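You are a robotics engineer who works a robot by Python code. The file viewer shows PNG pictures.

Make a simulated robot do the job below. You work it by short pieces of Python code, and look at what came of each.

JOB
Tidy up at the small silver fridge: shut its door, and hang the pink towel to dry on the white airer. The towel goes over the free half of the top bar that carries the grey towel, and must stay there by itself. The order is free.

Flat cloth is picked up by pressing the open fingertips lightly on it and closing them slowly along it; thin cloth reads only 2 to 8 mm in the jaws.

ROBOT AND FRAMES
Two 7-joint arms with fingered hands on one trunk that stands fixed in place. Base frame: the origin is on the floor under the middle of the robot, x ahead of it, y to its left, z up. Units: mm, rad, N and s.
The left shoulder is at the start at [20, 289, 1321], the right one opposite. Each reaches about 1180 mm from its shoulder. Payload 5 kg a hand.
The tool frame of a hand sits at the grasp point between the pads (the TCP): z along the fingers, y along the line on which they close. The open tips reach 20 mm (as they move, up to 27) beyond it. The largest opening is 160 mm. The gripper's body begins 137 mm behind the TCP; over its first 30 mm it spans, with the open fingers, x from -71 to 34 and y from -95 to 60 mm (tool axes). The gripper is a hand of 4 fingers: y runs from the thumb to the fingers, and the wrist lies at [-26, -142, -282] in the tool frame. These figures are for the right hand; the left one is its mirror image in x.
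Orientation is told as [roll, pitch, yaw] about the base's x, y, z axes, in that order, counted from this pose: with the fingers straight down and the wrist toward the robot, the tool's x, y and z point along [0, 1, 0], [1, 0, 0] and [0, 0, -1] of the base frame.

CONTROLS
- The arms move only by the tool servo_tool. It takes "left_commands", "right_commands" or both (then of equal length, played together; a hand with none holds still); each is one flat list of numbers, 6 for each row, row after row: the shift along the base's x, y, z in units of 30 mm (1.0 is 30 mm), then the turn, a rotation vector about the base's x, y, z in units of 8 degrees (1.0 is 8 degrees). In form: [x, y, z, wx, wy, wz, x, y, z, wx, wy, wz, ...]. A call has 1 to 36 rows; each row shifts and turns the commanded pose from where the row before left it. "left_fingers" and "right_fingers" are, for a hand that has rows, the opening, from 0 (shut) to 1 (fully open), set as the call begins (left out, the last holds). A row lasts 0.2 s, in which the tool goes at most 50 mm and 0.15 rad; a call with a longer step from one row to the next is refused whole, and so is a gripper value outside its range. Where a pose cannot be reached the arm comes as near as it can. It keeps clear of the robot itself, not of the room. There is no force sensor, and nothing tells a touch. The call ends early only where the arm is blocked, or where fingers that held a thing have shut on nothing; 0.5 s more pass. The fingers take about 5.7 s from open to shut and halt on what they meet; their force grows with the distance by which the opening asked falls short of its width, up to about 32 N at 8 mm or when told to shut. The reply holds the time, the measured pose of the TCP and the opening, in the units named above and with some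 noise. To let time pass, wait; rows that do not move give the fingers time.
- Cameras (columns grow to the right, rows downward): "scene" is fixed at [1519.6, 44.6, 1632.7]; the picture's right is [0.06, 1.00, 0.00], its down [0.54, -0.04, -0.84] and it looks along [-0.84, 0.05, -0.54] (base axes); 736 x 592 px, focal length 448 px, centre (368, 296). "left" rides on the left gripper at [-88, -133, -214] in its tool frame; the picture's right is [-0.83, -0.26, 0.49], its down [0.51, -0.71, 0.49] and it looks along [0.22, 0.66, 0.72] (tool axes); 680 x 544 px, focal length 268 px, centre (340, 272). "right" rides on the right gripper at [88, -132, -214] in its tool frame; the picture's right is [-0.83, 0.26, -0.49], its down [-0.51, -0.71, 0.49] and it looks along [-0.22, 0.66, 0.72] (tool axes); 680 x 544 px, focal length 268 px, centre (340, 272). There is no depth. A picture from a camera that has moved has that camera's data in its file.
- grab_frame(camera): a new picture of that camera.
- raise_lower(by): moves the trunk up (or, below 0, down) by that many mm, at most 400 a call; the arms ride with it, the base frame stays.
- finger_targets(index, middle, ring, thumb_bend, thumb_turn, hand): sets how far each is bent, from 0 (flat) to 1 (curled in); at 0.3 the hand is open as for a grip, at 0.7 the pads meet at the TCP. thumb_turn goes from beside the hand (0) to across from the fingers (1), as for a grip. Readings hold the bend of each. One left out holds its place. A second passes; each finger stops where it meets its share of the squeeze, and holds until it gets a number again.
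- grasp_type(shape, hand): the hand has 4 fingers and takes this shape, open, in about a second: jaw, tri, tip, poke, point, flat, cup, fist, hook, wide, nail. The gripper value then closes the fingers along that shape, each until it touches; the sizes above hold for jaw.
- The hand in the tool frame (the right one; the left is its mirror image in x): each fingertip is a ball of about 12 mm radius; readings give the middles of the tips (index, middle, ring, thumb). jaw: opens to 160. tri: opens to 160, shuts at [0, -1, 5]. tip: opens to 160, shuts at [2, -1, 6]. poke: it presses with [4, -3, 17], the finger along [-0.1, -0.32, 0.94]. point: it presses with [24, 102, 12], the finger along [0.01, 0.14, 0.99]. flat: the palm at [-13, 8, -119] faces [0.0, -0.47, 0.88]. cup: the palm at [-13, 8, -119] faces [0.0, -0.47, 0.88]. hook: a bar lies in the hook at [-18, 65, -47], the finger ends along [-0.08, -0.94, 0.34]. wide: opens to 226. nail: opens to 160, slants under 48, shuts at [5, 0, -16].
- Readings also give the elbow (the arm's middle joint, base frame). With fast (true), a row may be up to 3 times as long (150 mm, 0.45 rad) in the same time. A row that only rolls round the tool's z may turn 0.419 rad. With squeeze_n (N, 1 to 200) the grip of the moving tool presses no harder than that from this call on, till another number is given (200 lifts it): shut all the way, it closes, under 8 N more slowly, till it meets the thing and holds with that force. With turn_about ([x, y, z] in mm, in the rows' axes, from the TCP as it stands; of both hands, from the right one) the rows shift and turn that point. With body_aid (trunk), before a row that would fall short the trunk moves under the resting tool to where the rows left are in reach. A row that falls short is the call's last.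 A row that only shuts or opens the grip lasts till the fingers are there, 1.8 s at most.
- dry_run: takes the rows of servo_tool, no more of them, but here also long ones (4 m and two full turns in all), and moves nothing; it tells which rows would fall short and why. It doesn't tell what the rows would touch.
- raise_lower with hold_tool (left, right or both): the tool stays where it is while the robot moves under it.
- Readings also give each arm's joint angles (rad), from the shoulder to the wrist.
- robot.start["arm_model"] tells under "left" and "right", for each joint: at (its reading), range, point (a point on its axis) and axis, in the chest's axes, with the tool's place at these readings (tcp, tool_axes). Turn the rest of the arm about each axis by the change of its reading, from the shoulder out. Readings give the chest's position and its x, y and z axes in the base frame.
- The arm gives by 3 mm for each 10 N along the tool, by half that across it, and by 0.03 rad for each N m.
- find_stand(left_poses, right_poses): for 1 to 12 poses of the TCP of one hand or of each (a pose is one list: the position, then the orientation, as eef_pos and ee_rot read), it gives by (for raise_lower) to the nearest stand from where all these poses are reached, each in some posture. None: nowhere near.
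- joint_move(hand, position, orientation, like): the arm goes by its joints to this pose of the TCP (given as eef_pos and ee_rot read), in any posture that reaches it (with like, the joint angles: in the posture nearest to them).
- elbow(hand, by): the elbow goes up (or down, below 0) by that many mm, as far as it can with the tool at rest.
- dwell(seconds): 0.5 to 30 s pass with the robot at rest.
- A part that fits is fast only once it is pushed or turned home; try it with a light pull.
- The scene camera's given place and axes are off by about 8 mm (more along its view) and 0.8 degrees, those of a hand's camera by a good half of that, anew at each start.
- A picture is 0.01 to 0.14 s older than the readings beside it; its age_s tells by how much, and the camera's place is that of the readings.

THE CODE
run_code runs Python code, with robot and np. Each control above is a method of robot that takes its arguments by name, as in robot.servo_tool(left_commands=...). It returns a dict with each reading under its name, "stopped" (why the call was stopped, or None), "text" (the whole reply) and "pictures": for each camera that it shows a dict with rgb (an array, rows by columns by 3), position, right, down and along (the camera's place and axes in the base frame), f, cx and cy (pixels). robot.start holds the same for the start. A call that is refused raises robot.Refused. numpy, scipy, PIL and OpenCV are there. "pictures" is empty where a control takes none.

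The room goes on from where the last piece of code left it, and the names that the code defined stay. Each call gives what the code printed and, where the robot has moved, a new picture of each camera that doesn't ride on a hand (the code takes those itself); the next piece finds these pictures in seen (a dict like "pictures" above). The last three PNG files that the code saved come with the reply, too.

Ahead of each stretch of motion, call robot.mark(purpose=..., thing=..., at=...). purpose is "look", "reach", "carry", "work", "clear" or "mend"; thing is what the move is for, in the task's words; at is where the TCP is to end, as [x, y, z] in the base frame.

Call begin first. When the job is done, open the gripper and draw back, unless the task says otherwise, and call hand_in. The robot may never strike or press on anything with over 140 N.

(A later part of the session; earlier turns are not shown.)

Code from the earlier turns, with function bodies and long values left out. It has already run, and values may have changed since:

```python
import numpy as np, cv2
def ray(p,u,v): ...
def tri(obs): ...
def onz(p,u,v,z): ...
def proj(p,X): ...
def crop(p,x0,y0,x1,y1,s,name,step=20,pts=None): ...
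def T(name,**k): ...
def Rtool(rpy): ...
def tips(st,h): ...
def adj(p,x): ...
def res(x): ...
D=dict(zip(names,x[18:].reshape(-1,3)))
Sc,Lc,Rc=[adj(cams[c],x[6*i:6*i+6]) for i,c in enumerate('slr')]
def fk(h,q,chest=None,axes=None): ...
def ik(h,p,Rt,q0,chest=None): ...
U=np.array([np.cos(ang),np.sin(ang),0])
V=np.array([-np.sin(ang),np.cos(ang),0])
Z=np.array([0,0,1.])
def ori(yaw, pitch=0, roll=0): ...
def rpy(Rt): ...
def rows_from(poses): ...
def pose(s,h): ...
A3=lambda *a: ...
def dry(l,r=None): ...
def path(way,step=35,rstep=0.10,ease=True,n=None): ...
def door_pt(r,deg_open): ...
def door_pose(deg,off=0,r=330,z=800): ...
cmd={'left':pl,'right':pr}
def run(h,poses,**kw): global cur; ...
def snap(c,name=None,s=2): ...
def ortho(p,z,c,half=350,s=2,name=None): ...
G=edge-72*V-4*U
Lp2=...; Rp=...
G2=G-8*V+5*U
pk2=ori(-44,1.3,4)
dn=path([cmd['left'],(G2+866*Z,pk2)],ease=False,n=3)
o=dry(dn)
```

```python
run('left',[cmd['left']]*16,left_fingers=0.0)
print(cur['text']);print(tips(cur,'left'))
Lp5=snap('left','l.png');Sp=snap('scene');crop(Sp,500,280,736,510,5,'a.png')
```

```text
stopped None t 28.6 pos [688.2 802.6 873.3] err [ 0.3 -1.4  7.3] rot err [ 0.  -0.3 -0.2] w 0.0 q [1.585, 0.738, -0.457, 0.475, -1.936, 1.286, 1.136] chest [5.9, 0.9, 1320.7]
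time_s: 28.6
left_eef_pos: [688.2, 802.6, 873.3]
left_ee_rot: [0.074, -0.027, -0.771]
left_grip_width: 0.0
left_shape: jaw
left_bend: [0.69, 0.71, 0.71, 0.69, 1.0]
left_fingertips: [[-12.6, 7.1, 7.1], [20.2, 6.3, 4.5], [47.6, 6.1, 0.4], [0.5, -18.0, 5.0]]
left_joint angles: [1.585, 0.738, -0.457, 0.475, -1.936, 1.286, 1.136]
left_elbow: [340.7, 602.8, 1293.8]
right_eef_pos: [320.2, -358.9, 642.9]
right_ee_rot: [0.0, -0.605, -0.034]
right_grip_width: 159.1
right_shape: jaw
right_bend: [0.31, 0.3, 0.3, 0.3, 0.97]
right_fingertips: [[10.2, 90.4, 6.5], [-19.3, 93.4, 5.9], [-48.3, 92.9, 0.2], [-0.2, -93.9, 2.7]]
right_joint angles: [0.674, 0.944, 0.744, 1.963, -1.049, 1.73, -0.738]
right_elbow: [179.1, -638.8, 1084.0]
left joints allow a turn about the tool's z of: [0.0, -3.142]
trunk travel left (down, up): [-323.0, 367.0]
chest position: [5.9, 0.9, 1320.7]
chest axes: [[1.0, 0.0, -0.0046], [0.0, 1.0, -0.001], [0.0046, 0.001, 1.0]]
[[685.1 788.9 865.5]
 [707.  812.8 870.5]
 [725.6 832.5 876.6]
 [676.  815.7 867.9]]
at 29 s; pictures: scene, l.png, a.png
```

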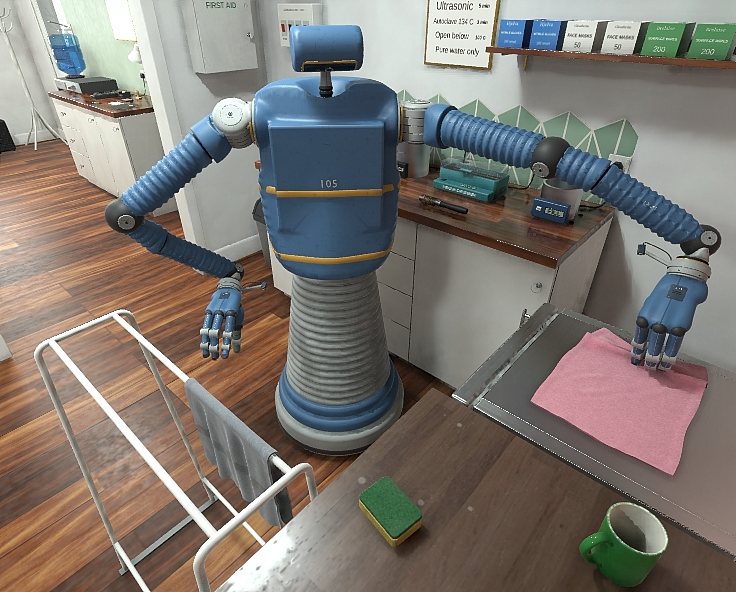

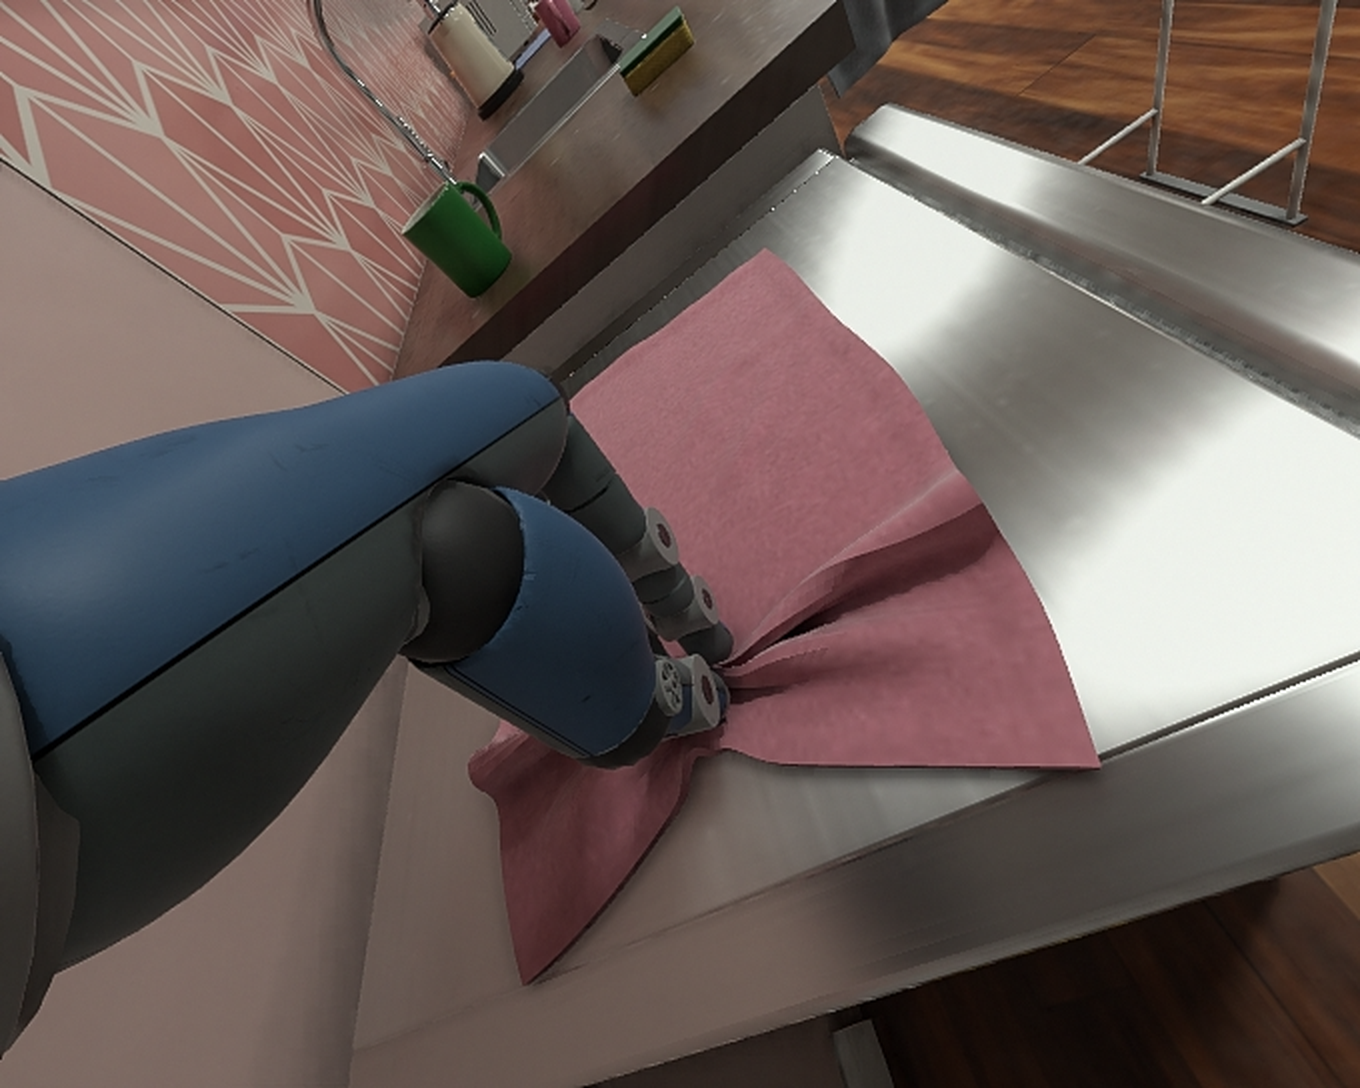

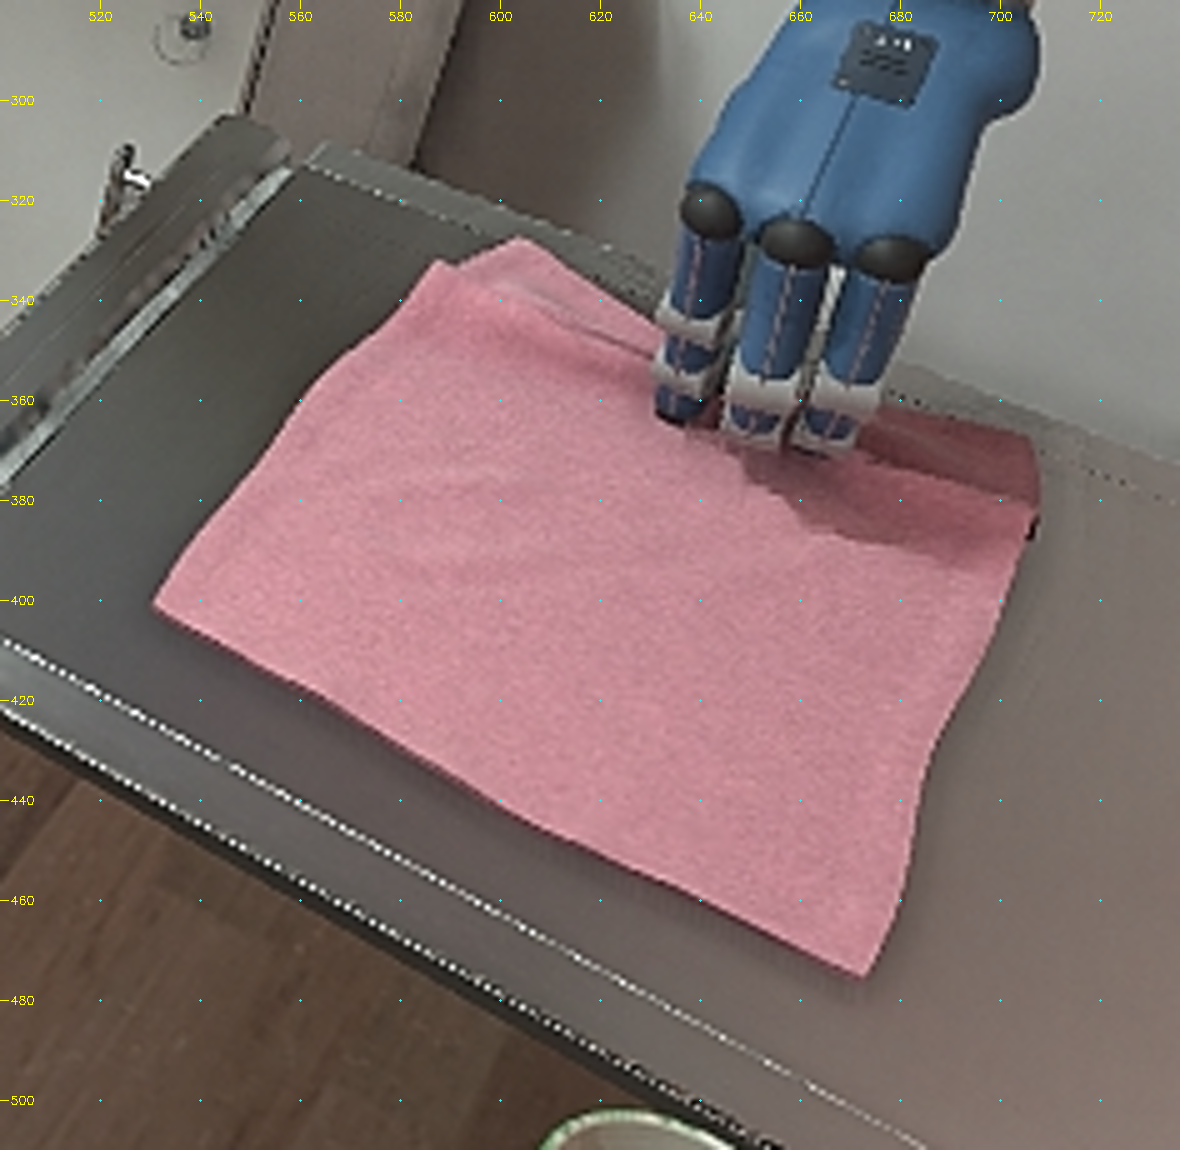

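```python
up=path([cmd['left'],(G2-8*V-4*U+940*Z,ori(-44,3,3)),(G2-70*V-20*U+1110*Z,ori(-44,10,1)),(G2-190*V-60*U+1270*Z,ori(-44,18,0))],step=28)
o=dry(up)
if 'every row is in reach' in o['text']:
    robot.mark(purpose='carry',thing='pink towel',at=[615,-392,940])
    run('left',up)
    print(cur['left_fingertips'])
    Lp=snap('left','l.png',1.5);Sp=snap('scene');crop(Sp,440,120,736,480,3,'a.png')
```

```text
every row is in reach
left fingertips at the last pose, as now bent (base frame): [[774.0, 611.0, 1267.0], [796.0, 635.0, 1269.0], [814.0, 656.0, 1273.0], [765.0, 636.0, 1261.0]]
stopped None t 33.6 pos [ 776.7  625.5 1272.7] err [-2.2 -1.3  2.7] rot err [-0.1 -0.1 -0.1] w 0.0 q [2.299, 0.496, -0.576, 0.848, -2.014, 1.414, 1.412] chest [6.9, 0.6, 1321.0]
[[-12.7, 7.5, 7.8], [20.0, 6.2, 6.0], [47.6, 6.1, 0.4], [0.6, -17.2, 4.8]]
at 34 s; pictures: scene, l.png, a.png
```

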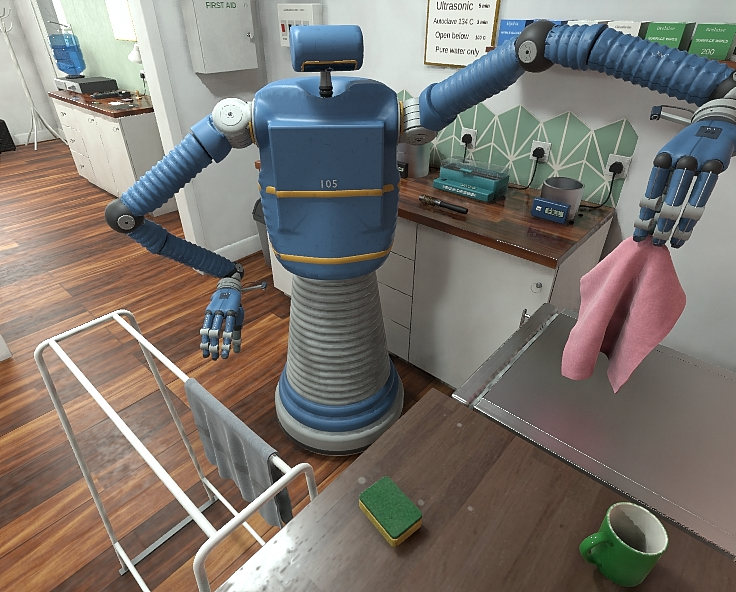

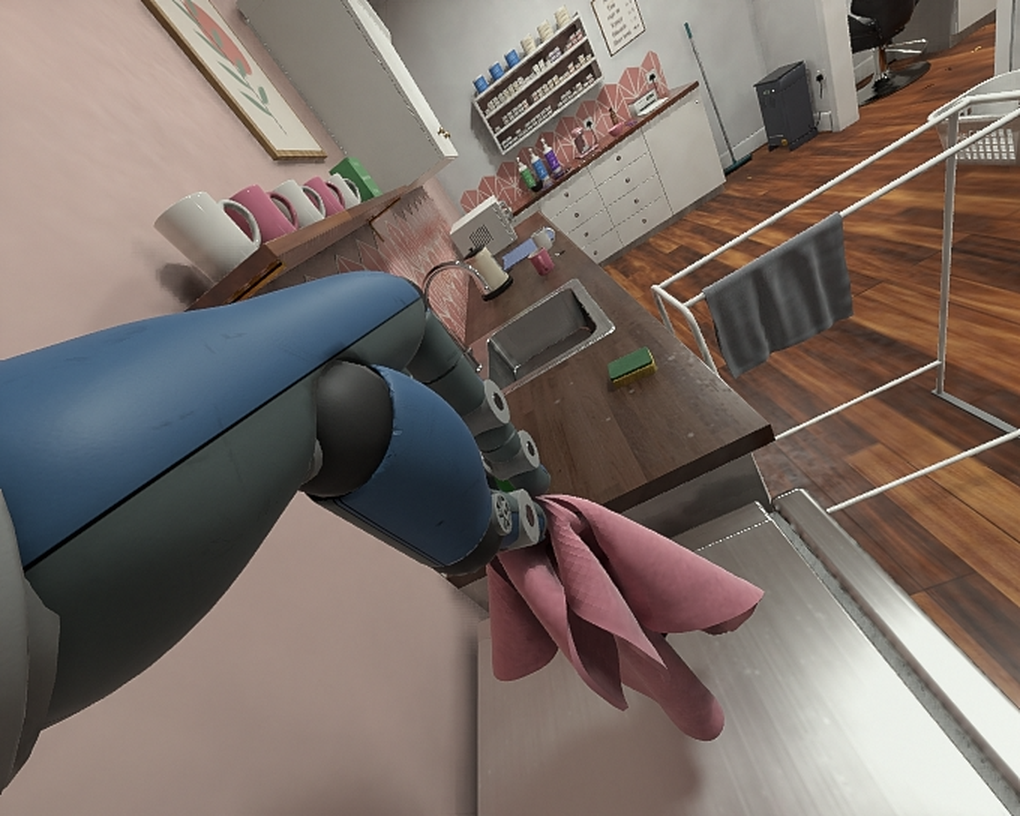

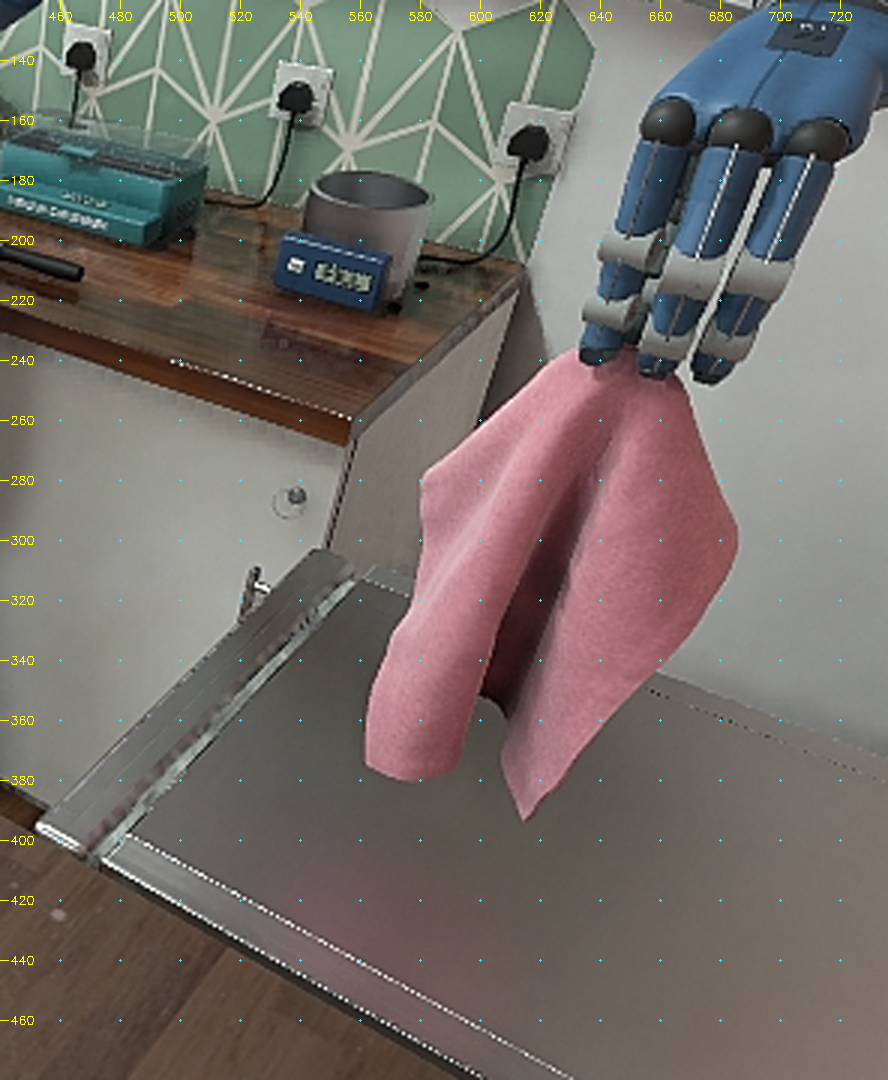

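```python
B0=A3(656,-433,0);zb=952
over=(B0-65*V+1355*Z,ori(-45,38))
car=path([cmd['left'],(A3(800,330,1345),ori(-44,25)),(A3(770,-100,1360),ori(-45,33)),over],step=40)
print(len(car));o=dry(car)
if 'every row is in reach' in o['text']:
    run('left',car)
    print(cur['left_fingertips'],cur['left_elbow'])
    Lp=snap('left','l.png',1.5);Rp=snap('right','r.png',1.5);Sp=snap('scene');crop(Sp,0,130,330,480,3,'a.png')
```

```text
33
every row is in reach
left fingertips at the last pose, as now bent (base frame): [[698.0, -498.0, 1356.0], [719.0, -472.0, 1356.0], [737.0, -451.0, 1360.0], [692.0, -473.0, 1343.0]]
stopped None t 45.0 pos [ 699.3 -481.6 1357.2] err [-2.4 -2.4  2.2] rot err [ 0.1 -0.1 -0.2] w 0.0 q [2.379, -0.377, 0.962, 1.196, 0.916, 0.314, -1.281] chest [6.8, -6.4, 1320.0]
[[-13.1, 9.5, 8.9], [18.8, 7.5, 6.3], [47.6, 6.1, 0.4], [0.1, -16.8, 4.8]] [313.5, 96.5, 1596.9]
at 46 s; pictures: scene, l.png, r.png, a.png
```

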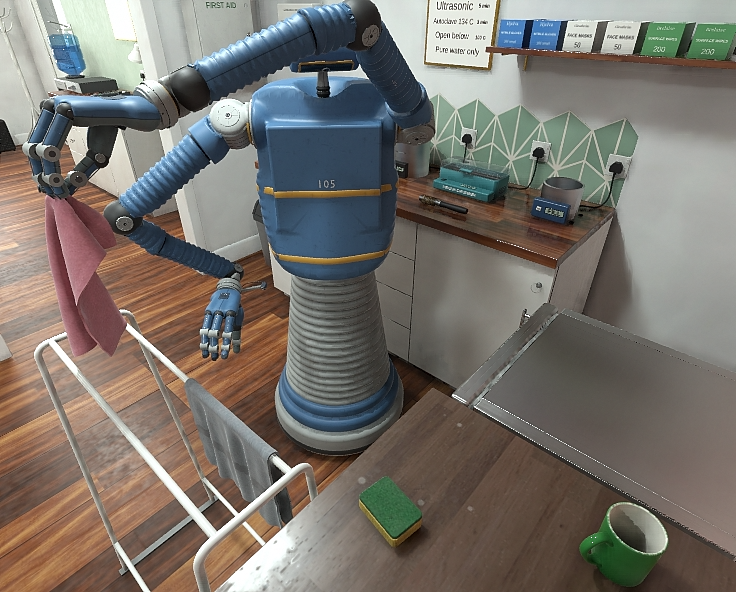

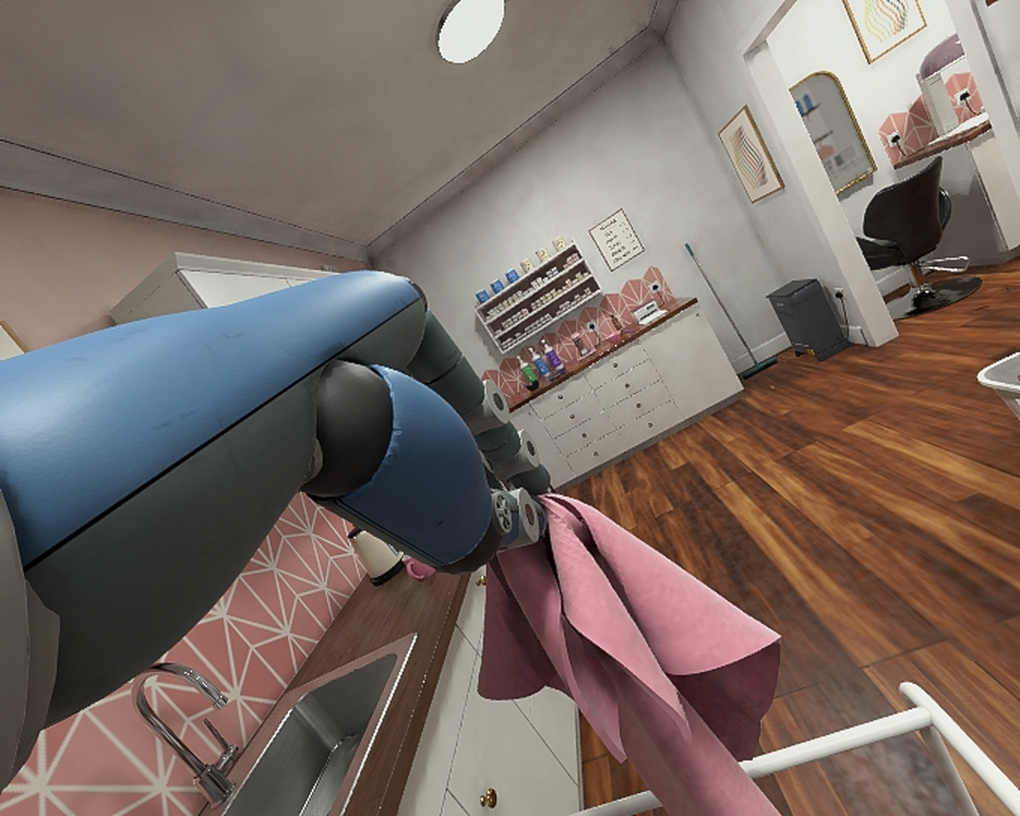

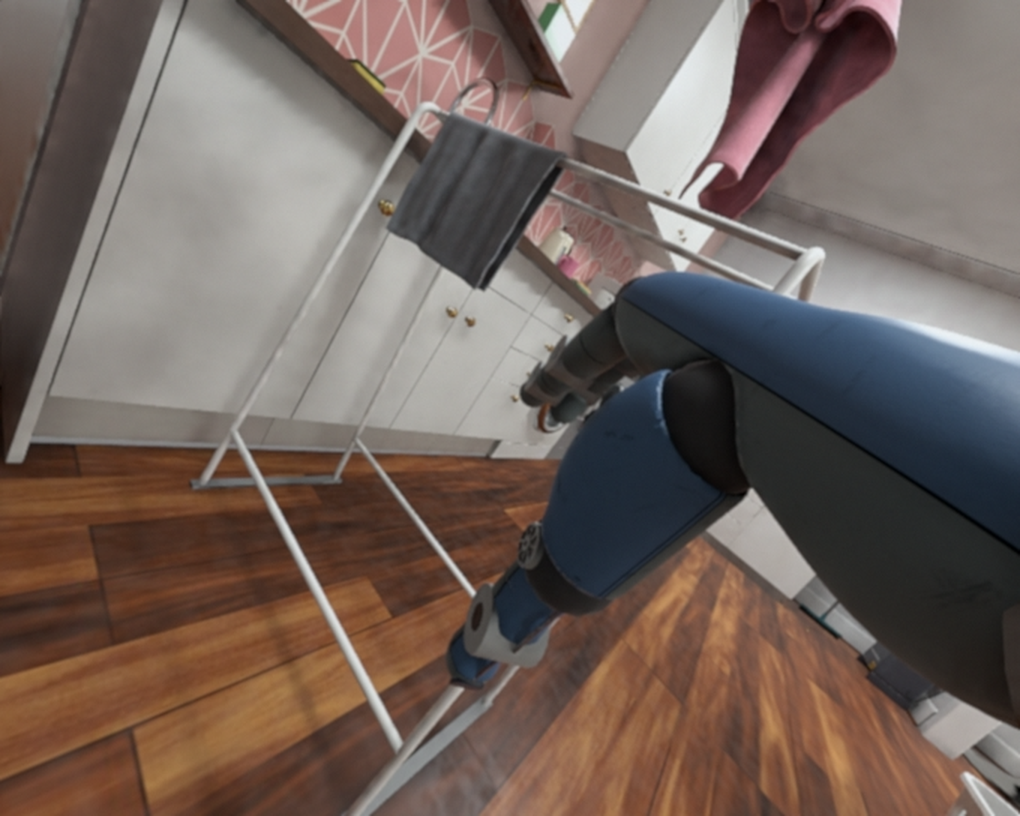

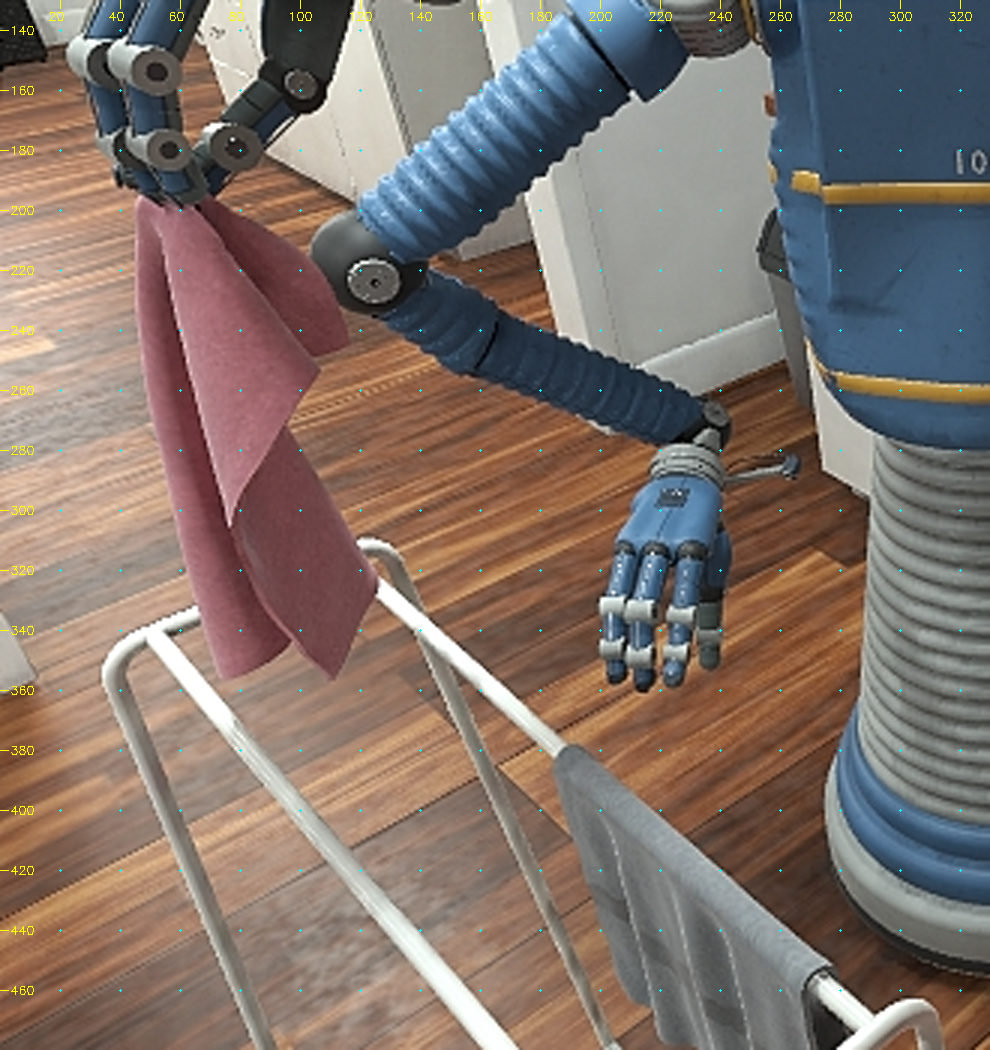

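```python
def uvz(X): return np.array([(X-B0)@U,(X-B0)@V,X[2]])
for n,a,b in [('fold',(126,325),(735,174)),('corner',(111,357),(678,198)),('lobe',(75,356),(715,217))]:
    X,e=tri([(Sp,*a),(Rp,b[0]/1.5,b[1]/1.5)]);print(n,uvz(X),e)
print([uvz(D[k]) for k in ['tb1','tb2','tb3']],uvz(A3(525,-564,952)),uvz(A3(787,-301,952)))
Sp=snap('scene');Rp=snap('right')
crop(Rp,400,0,620,200,5,'a.png');crop(Sp,20,170,180,380,5,'b.png')
```

```text
fold [ -47.2  -17.9 1004.7] [5.7, 5.7]
corner [ 34.4 -89.1 991.3] [0.2, 0.2]
lobe [  -8.9 -142.7 1005.7] [1.9, 1.9]
[array([-184.4, -152.8,  954.4]), array([526.8,   3. , 953.9]), array([ 525.6, -150.5,  953.5])] [-185.3   -1.   952. ] [186.    1.7 952. ]
at 48 s; pictures: a.png, b.png
```

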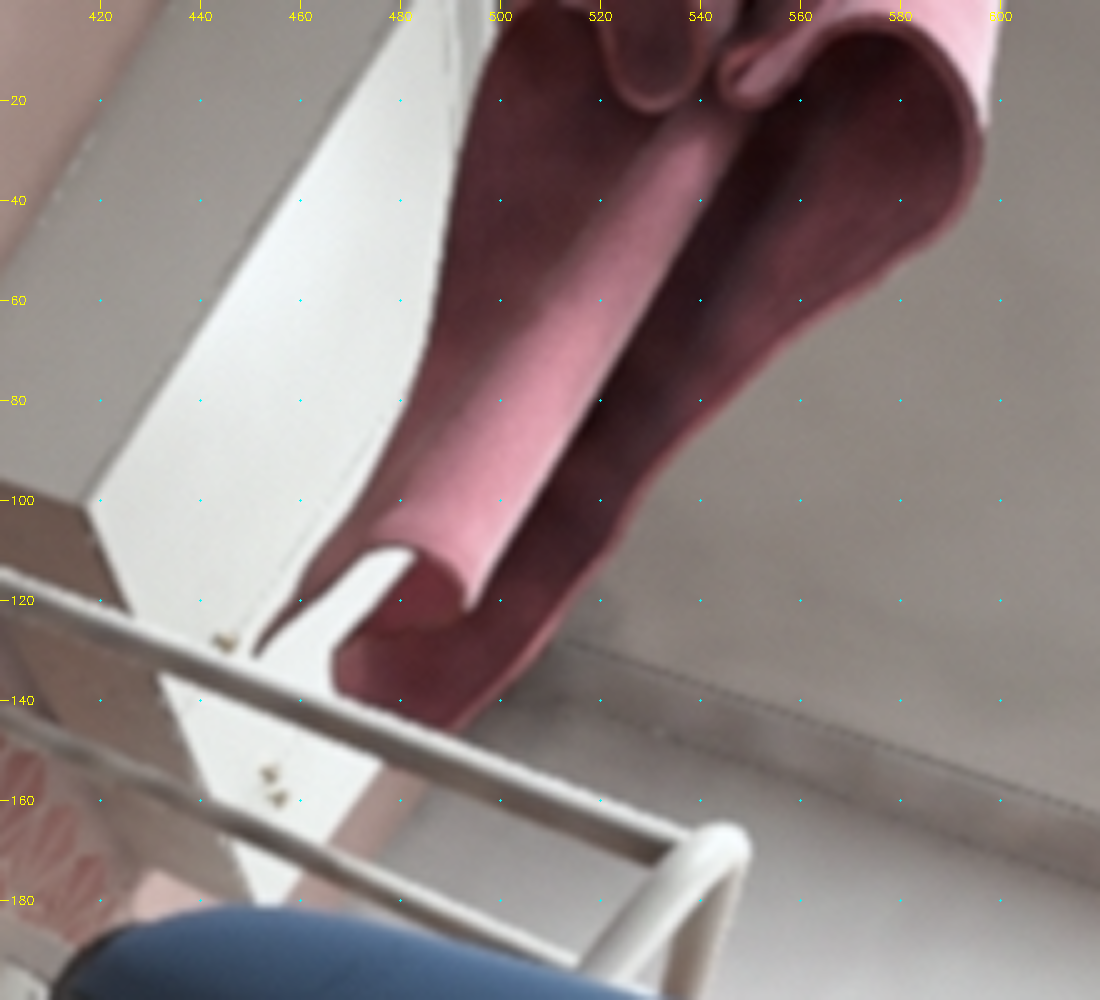

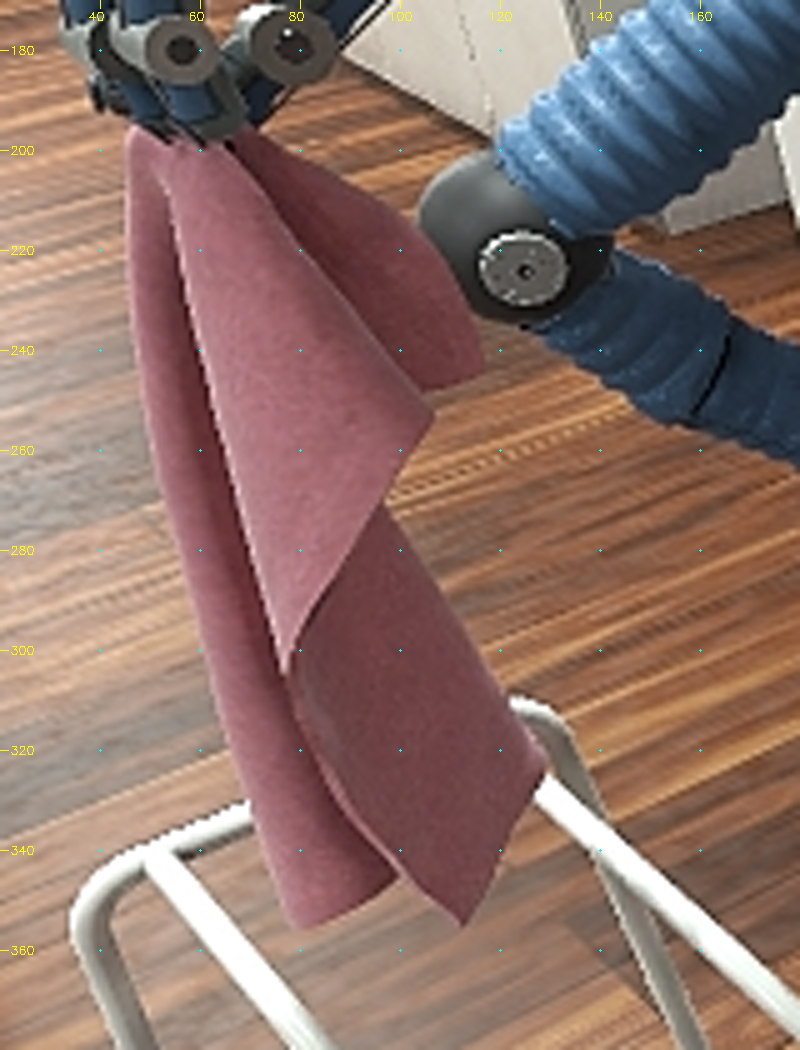

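```python
def W(v,z,pitch=38,u=0): return (B0+u*U+v*V+z*Z,ori(-45,pitch))
lo=path([cmd['left'],W(-60,1260,38,4),W(-25,1175,38,8),W(25,1122,38,8)],step=20)
arc=[W(25,1122,38,8),W(95,1082,40,8),W(145,1005,42,8),W(150,935,44,8),W(125,875,45,8)]
o=dry(lo+path(arc,step=22)[1:])
if 'every row is in reach' in o['text']:
    run('left',lo)
    Lp=snap('left','l.png',1.5);Rp=snap('right');crop(Rp,330,0,620,240,4,'r.png');Sp=snap('scene');crop(Sp,20,230,260,480,4,'a.png')
```

```text
every row is in reach
left fingertips at the last pose, as now bent (base frame): [[570.0, -358.0, 878.0], [591.0, -333.0, 878.0], [608.0, -310.0, 880.0], [565.0, -334.0, 862.0]]
stopped None t 53.0 pos [ 641.4 -410.8 1123.1] err [-2.7 -1.2  1.1] rot err [ 0.1 -0.   0.1] w 0.0 q [1.957, -0.194, 1.066, 1.621, 0.222, 0.794, -1.038] chest [7.9, -5.5, 1320.8]
at 54 s; pictures: scene, l.png, r.png, a.png
```

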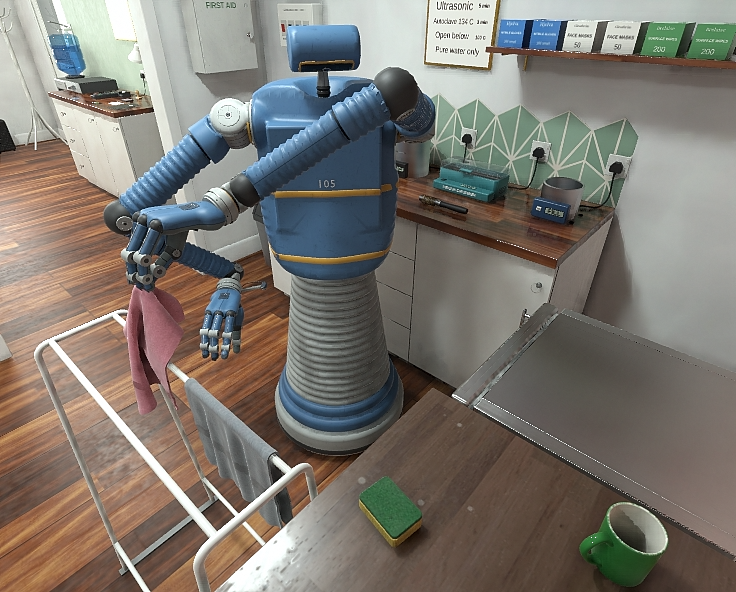

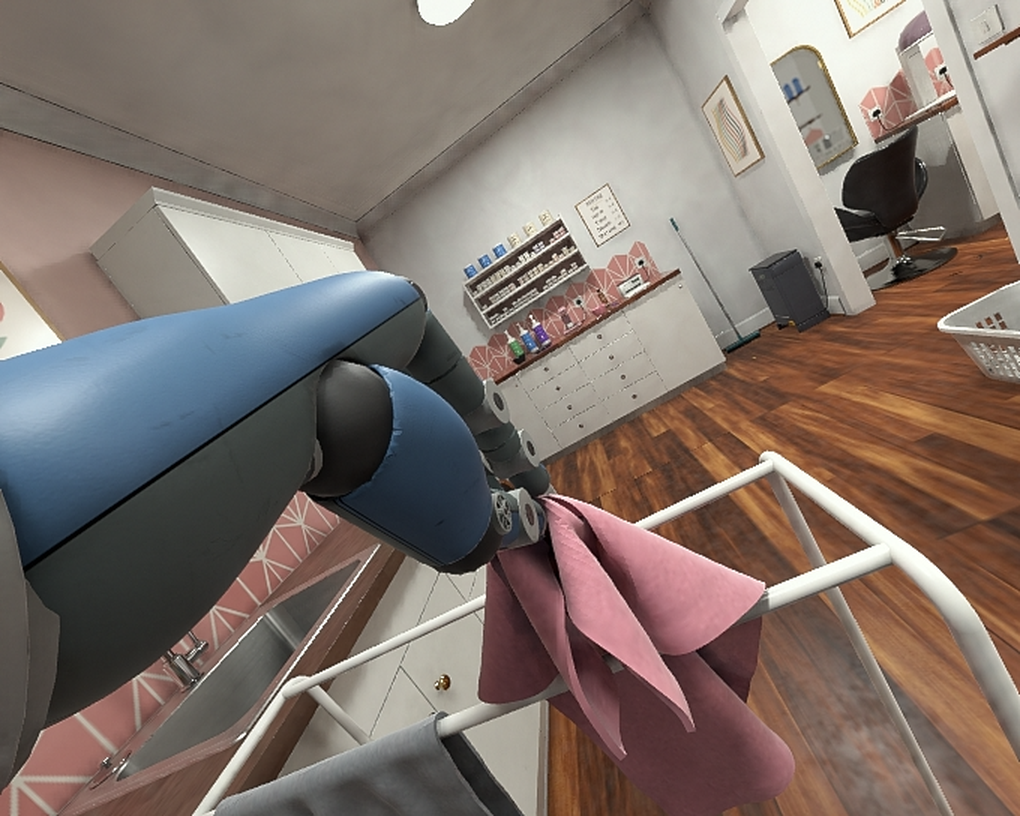

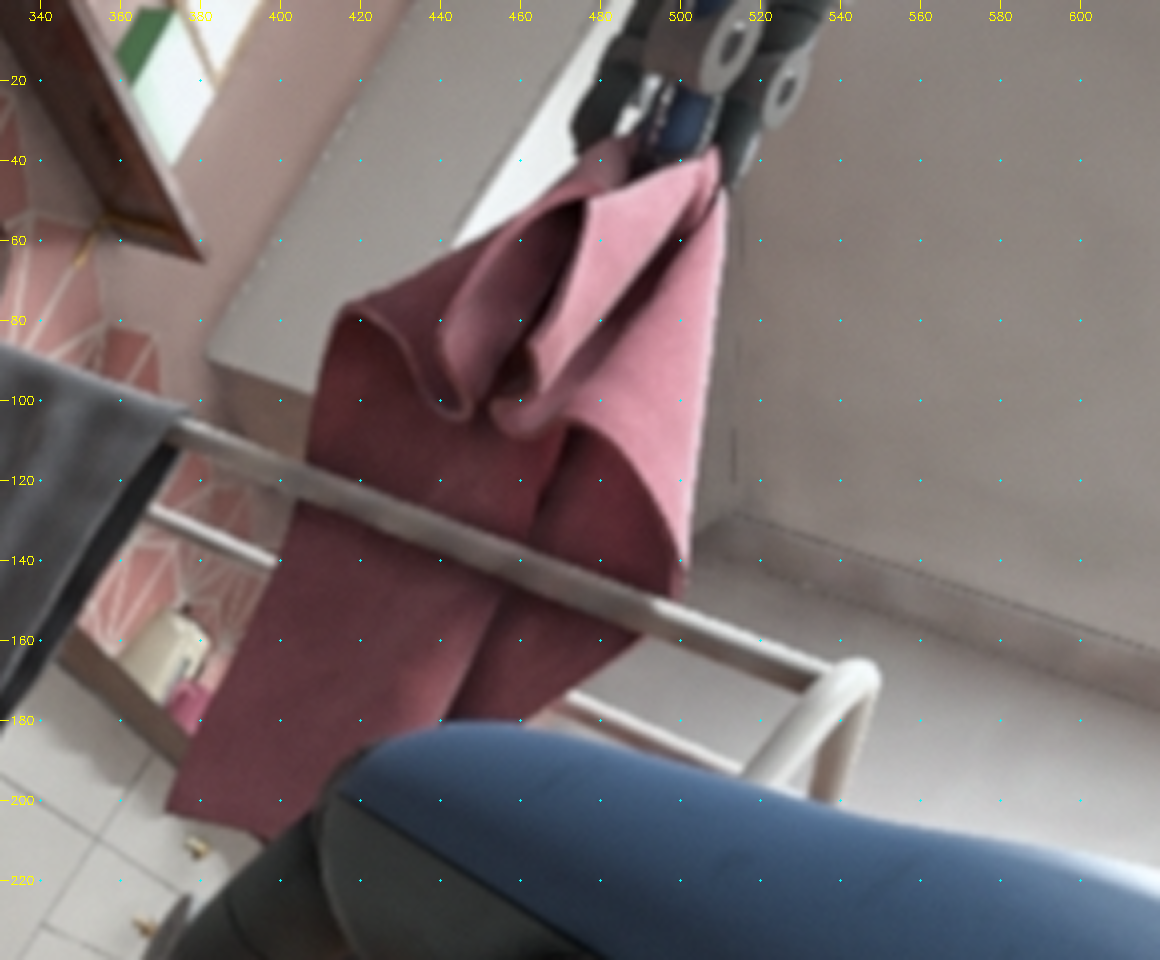

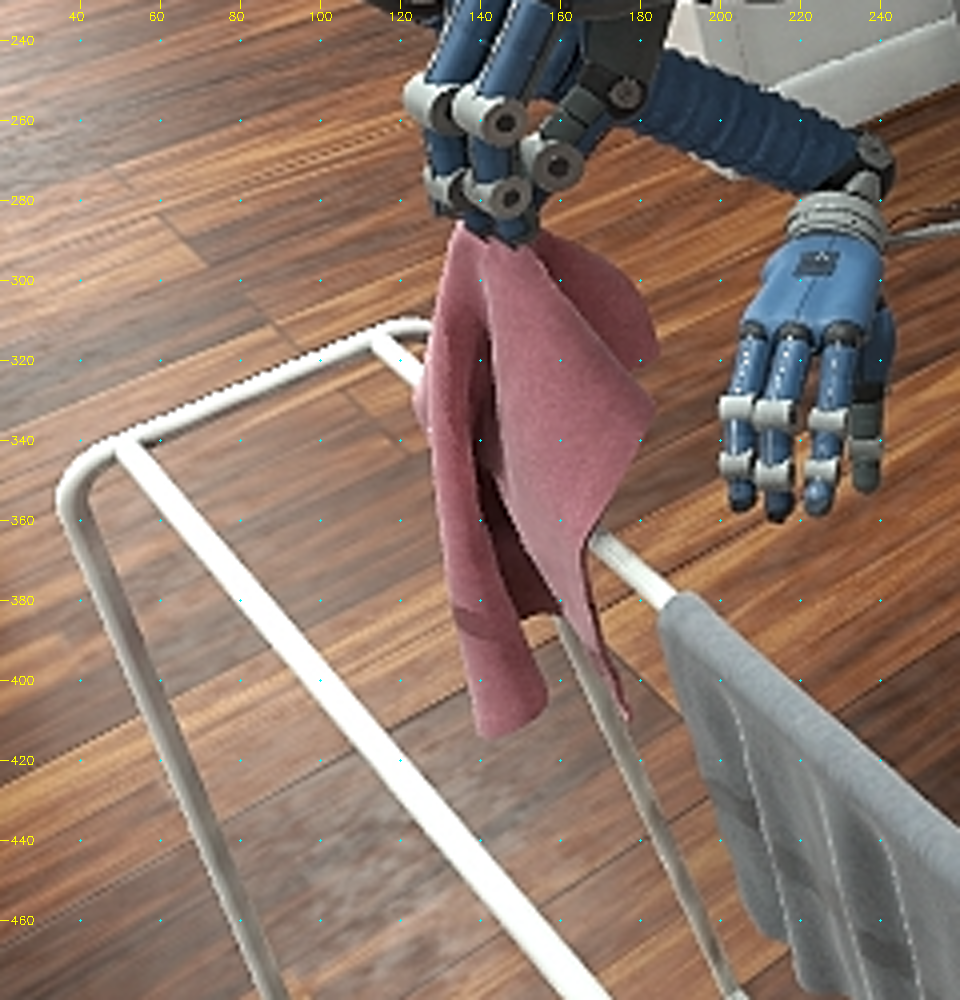

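```python
arc=[cmd['left'],W(92,1076,40,8),W(140,1003,42,8),W(143,935,43,8),W(115,868,43,8)]
ar=path(arc,step=22)
o=dry(ar)
if 'every row is in reach' in o['text']:
    run('left',ar)
    Lp=snap('left','l.png',1.5);Rp=snap('right');crop(Rp,280,20,620,280,4,'r.png');Sp=snap('scene');crop(Sp,60,260,300,480,4,'a.png')
```

```text
every row is in reach
left fingertips at the last pose, as now bent (base frame): [[577.0, -365.0, 870.0], [598.0, -340.0, 870.0], [616.0, -317.0, 873.0], [572.0, -341.0, 855.0]]
stopped None t 59.4 pos [ 579.7 -347.5  869.7] err [-1.1 -1.9  1.7] rot err [0.4 0.  0.1] w 0.0 q [1.499, -0.197, 0.803, 1.628, -0.326, 1.133, -0.831] chest [7.1, -5.1, 1322.5]
at 60 s; pictures: scene, l.png, r.png, a.png
```

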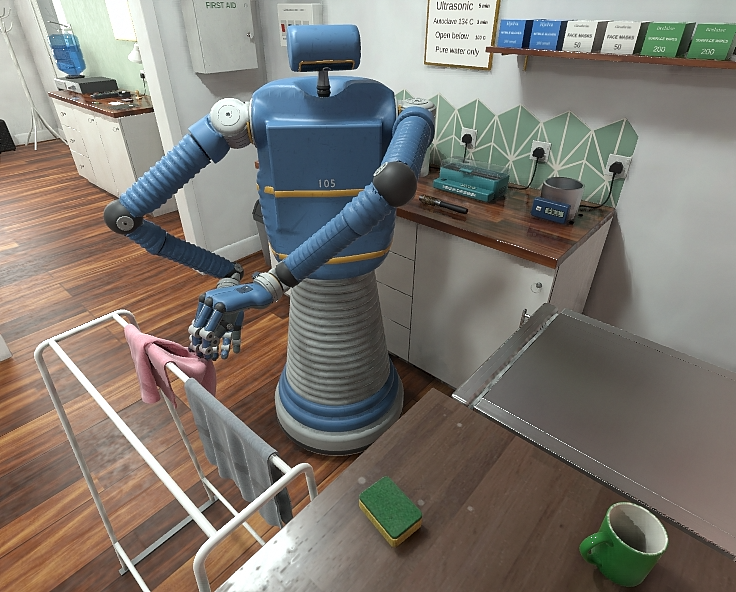

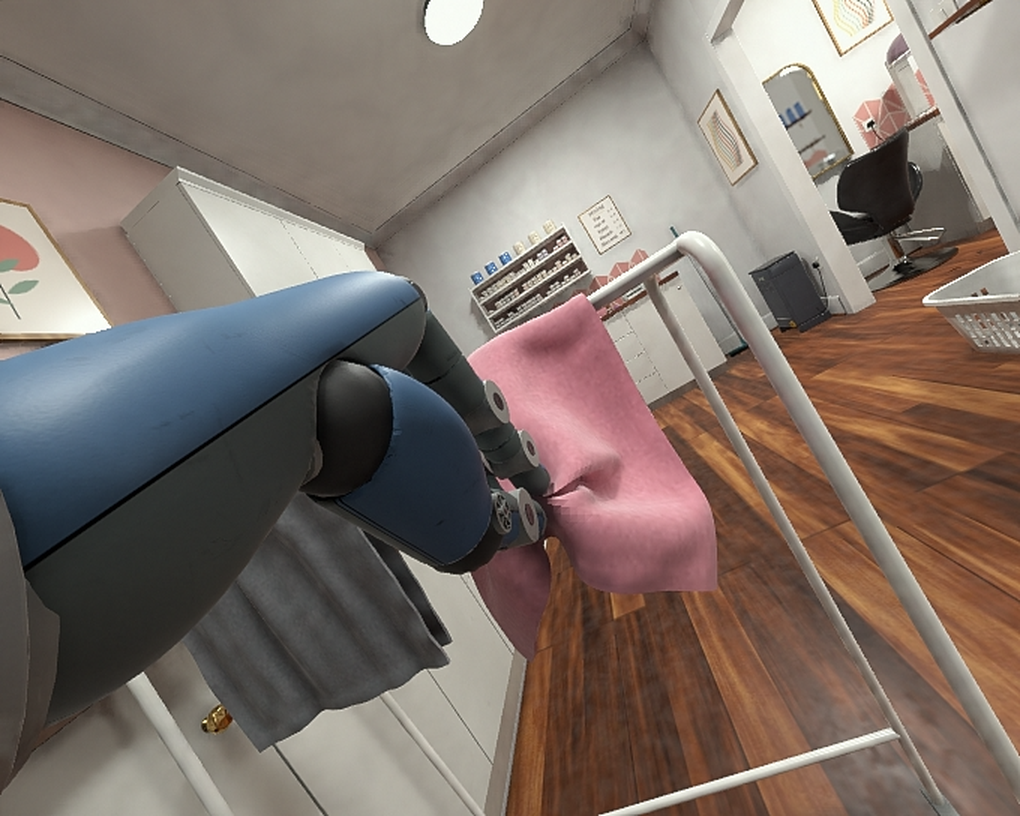

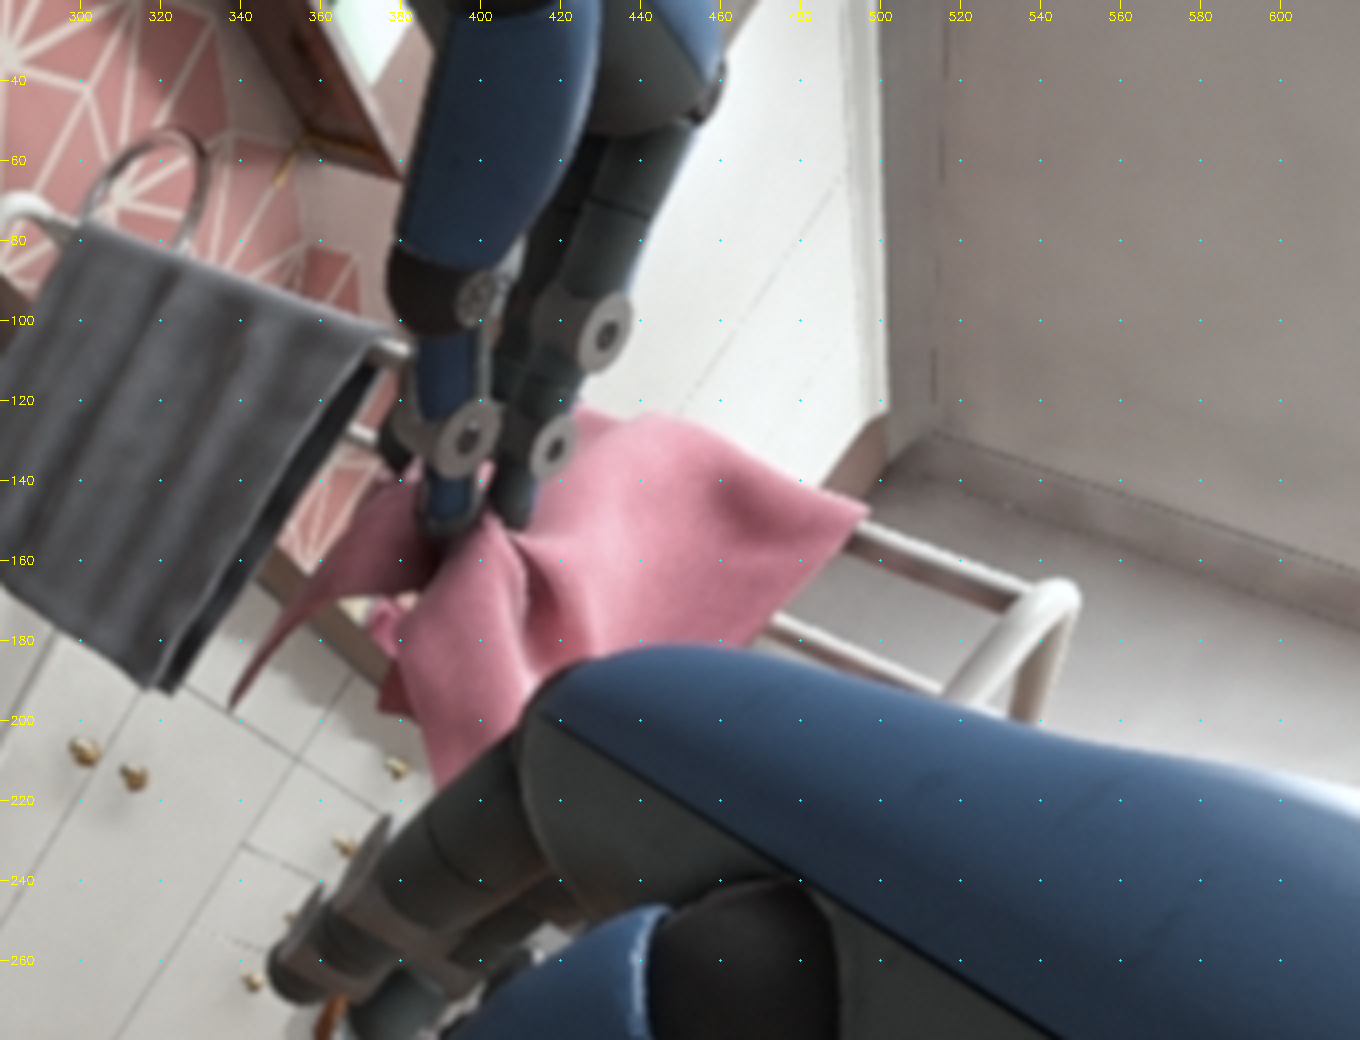

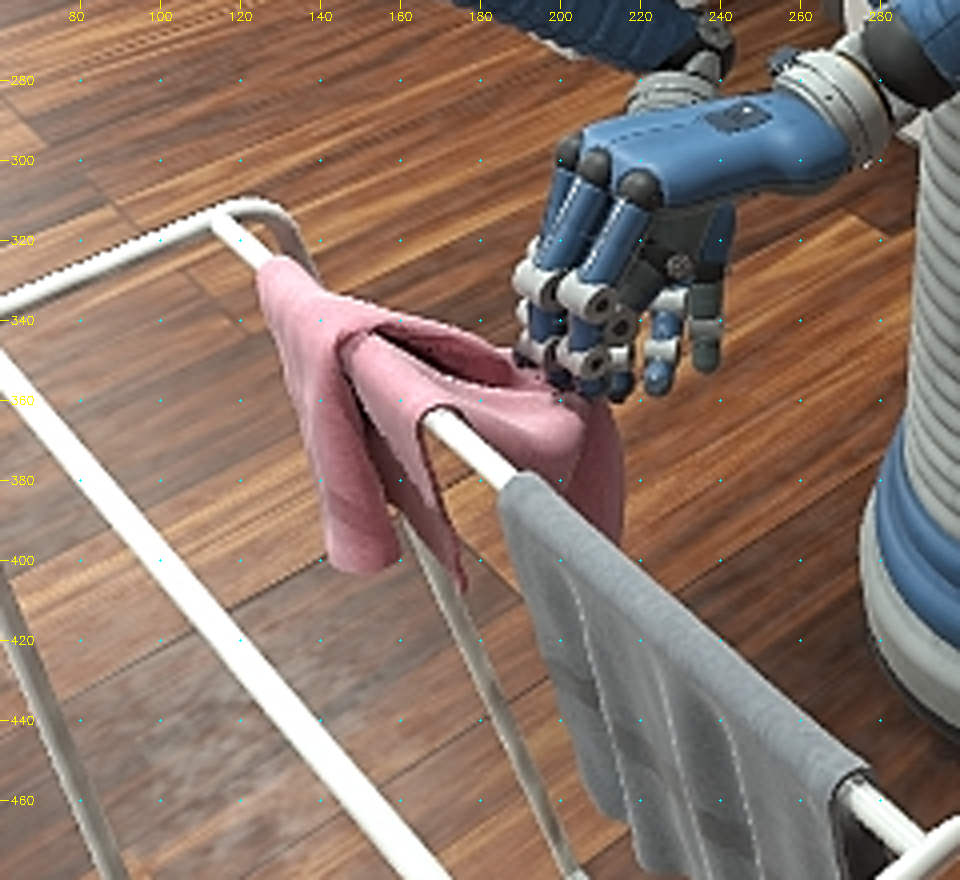

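```python
end=(A3(520,-120,1010),ori(-35,35))
rel=[cmd['left']]*7+path([cmd['left'],W(175,900,42,12),end],step=28)
o=dry(rel)
if 'every row is in reach' in o['text']:
    robot.mark(purpose='clear',thing='pink towel',at=end[0].tolist())
    run('left',rel,left_fingers=0.6)
    Lp=snap('left','l.png',1.5);Rp=snap('right');crop(Rp,260,20,620,300,4,'r.png');Sp=snap('scene');crop(Sp,60,260,300,480,4,'a.png')
```

```text
every row is in reach
left fingertips at the last pose, as now bent (base frame): [[520.0, -139.0, 1010.0], [536.0, -111.0, 1011.0], [549.0, -86.0, 1015.0], [509.0, -116.0, 999.0]]
stopped None t 66.0 pos [ 516.9 -121.6 1013. ] err [-3.1 -1.6  3. ] rot err [ 0.1 -0.  -0.1] w 96.4 q [1.866, 0.178, 0.845, 2.363, -0.049, 1.377, -0.927] chest [6.6, -3.4, 1321.4]
at 66 s; pictures: scene, l.png, r.png, a.png
```

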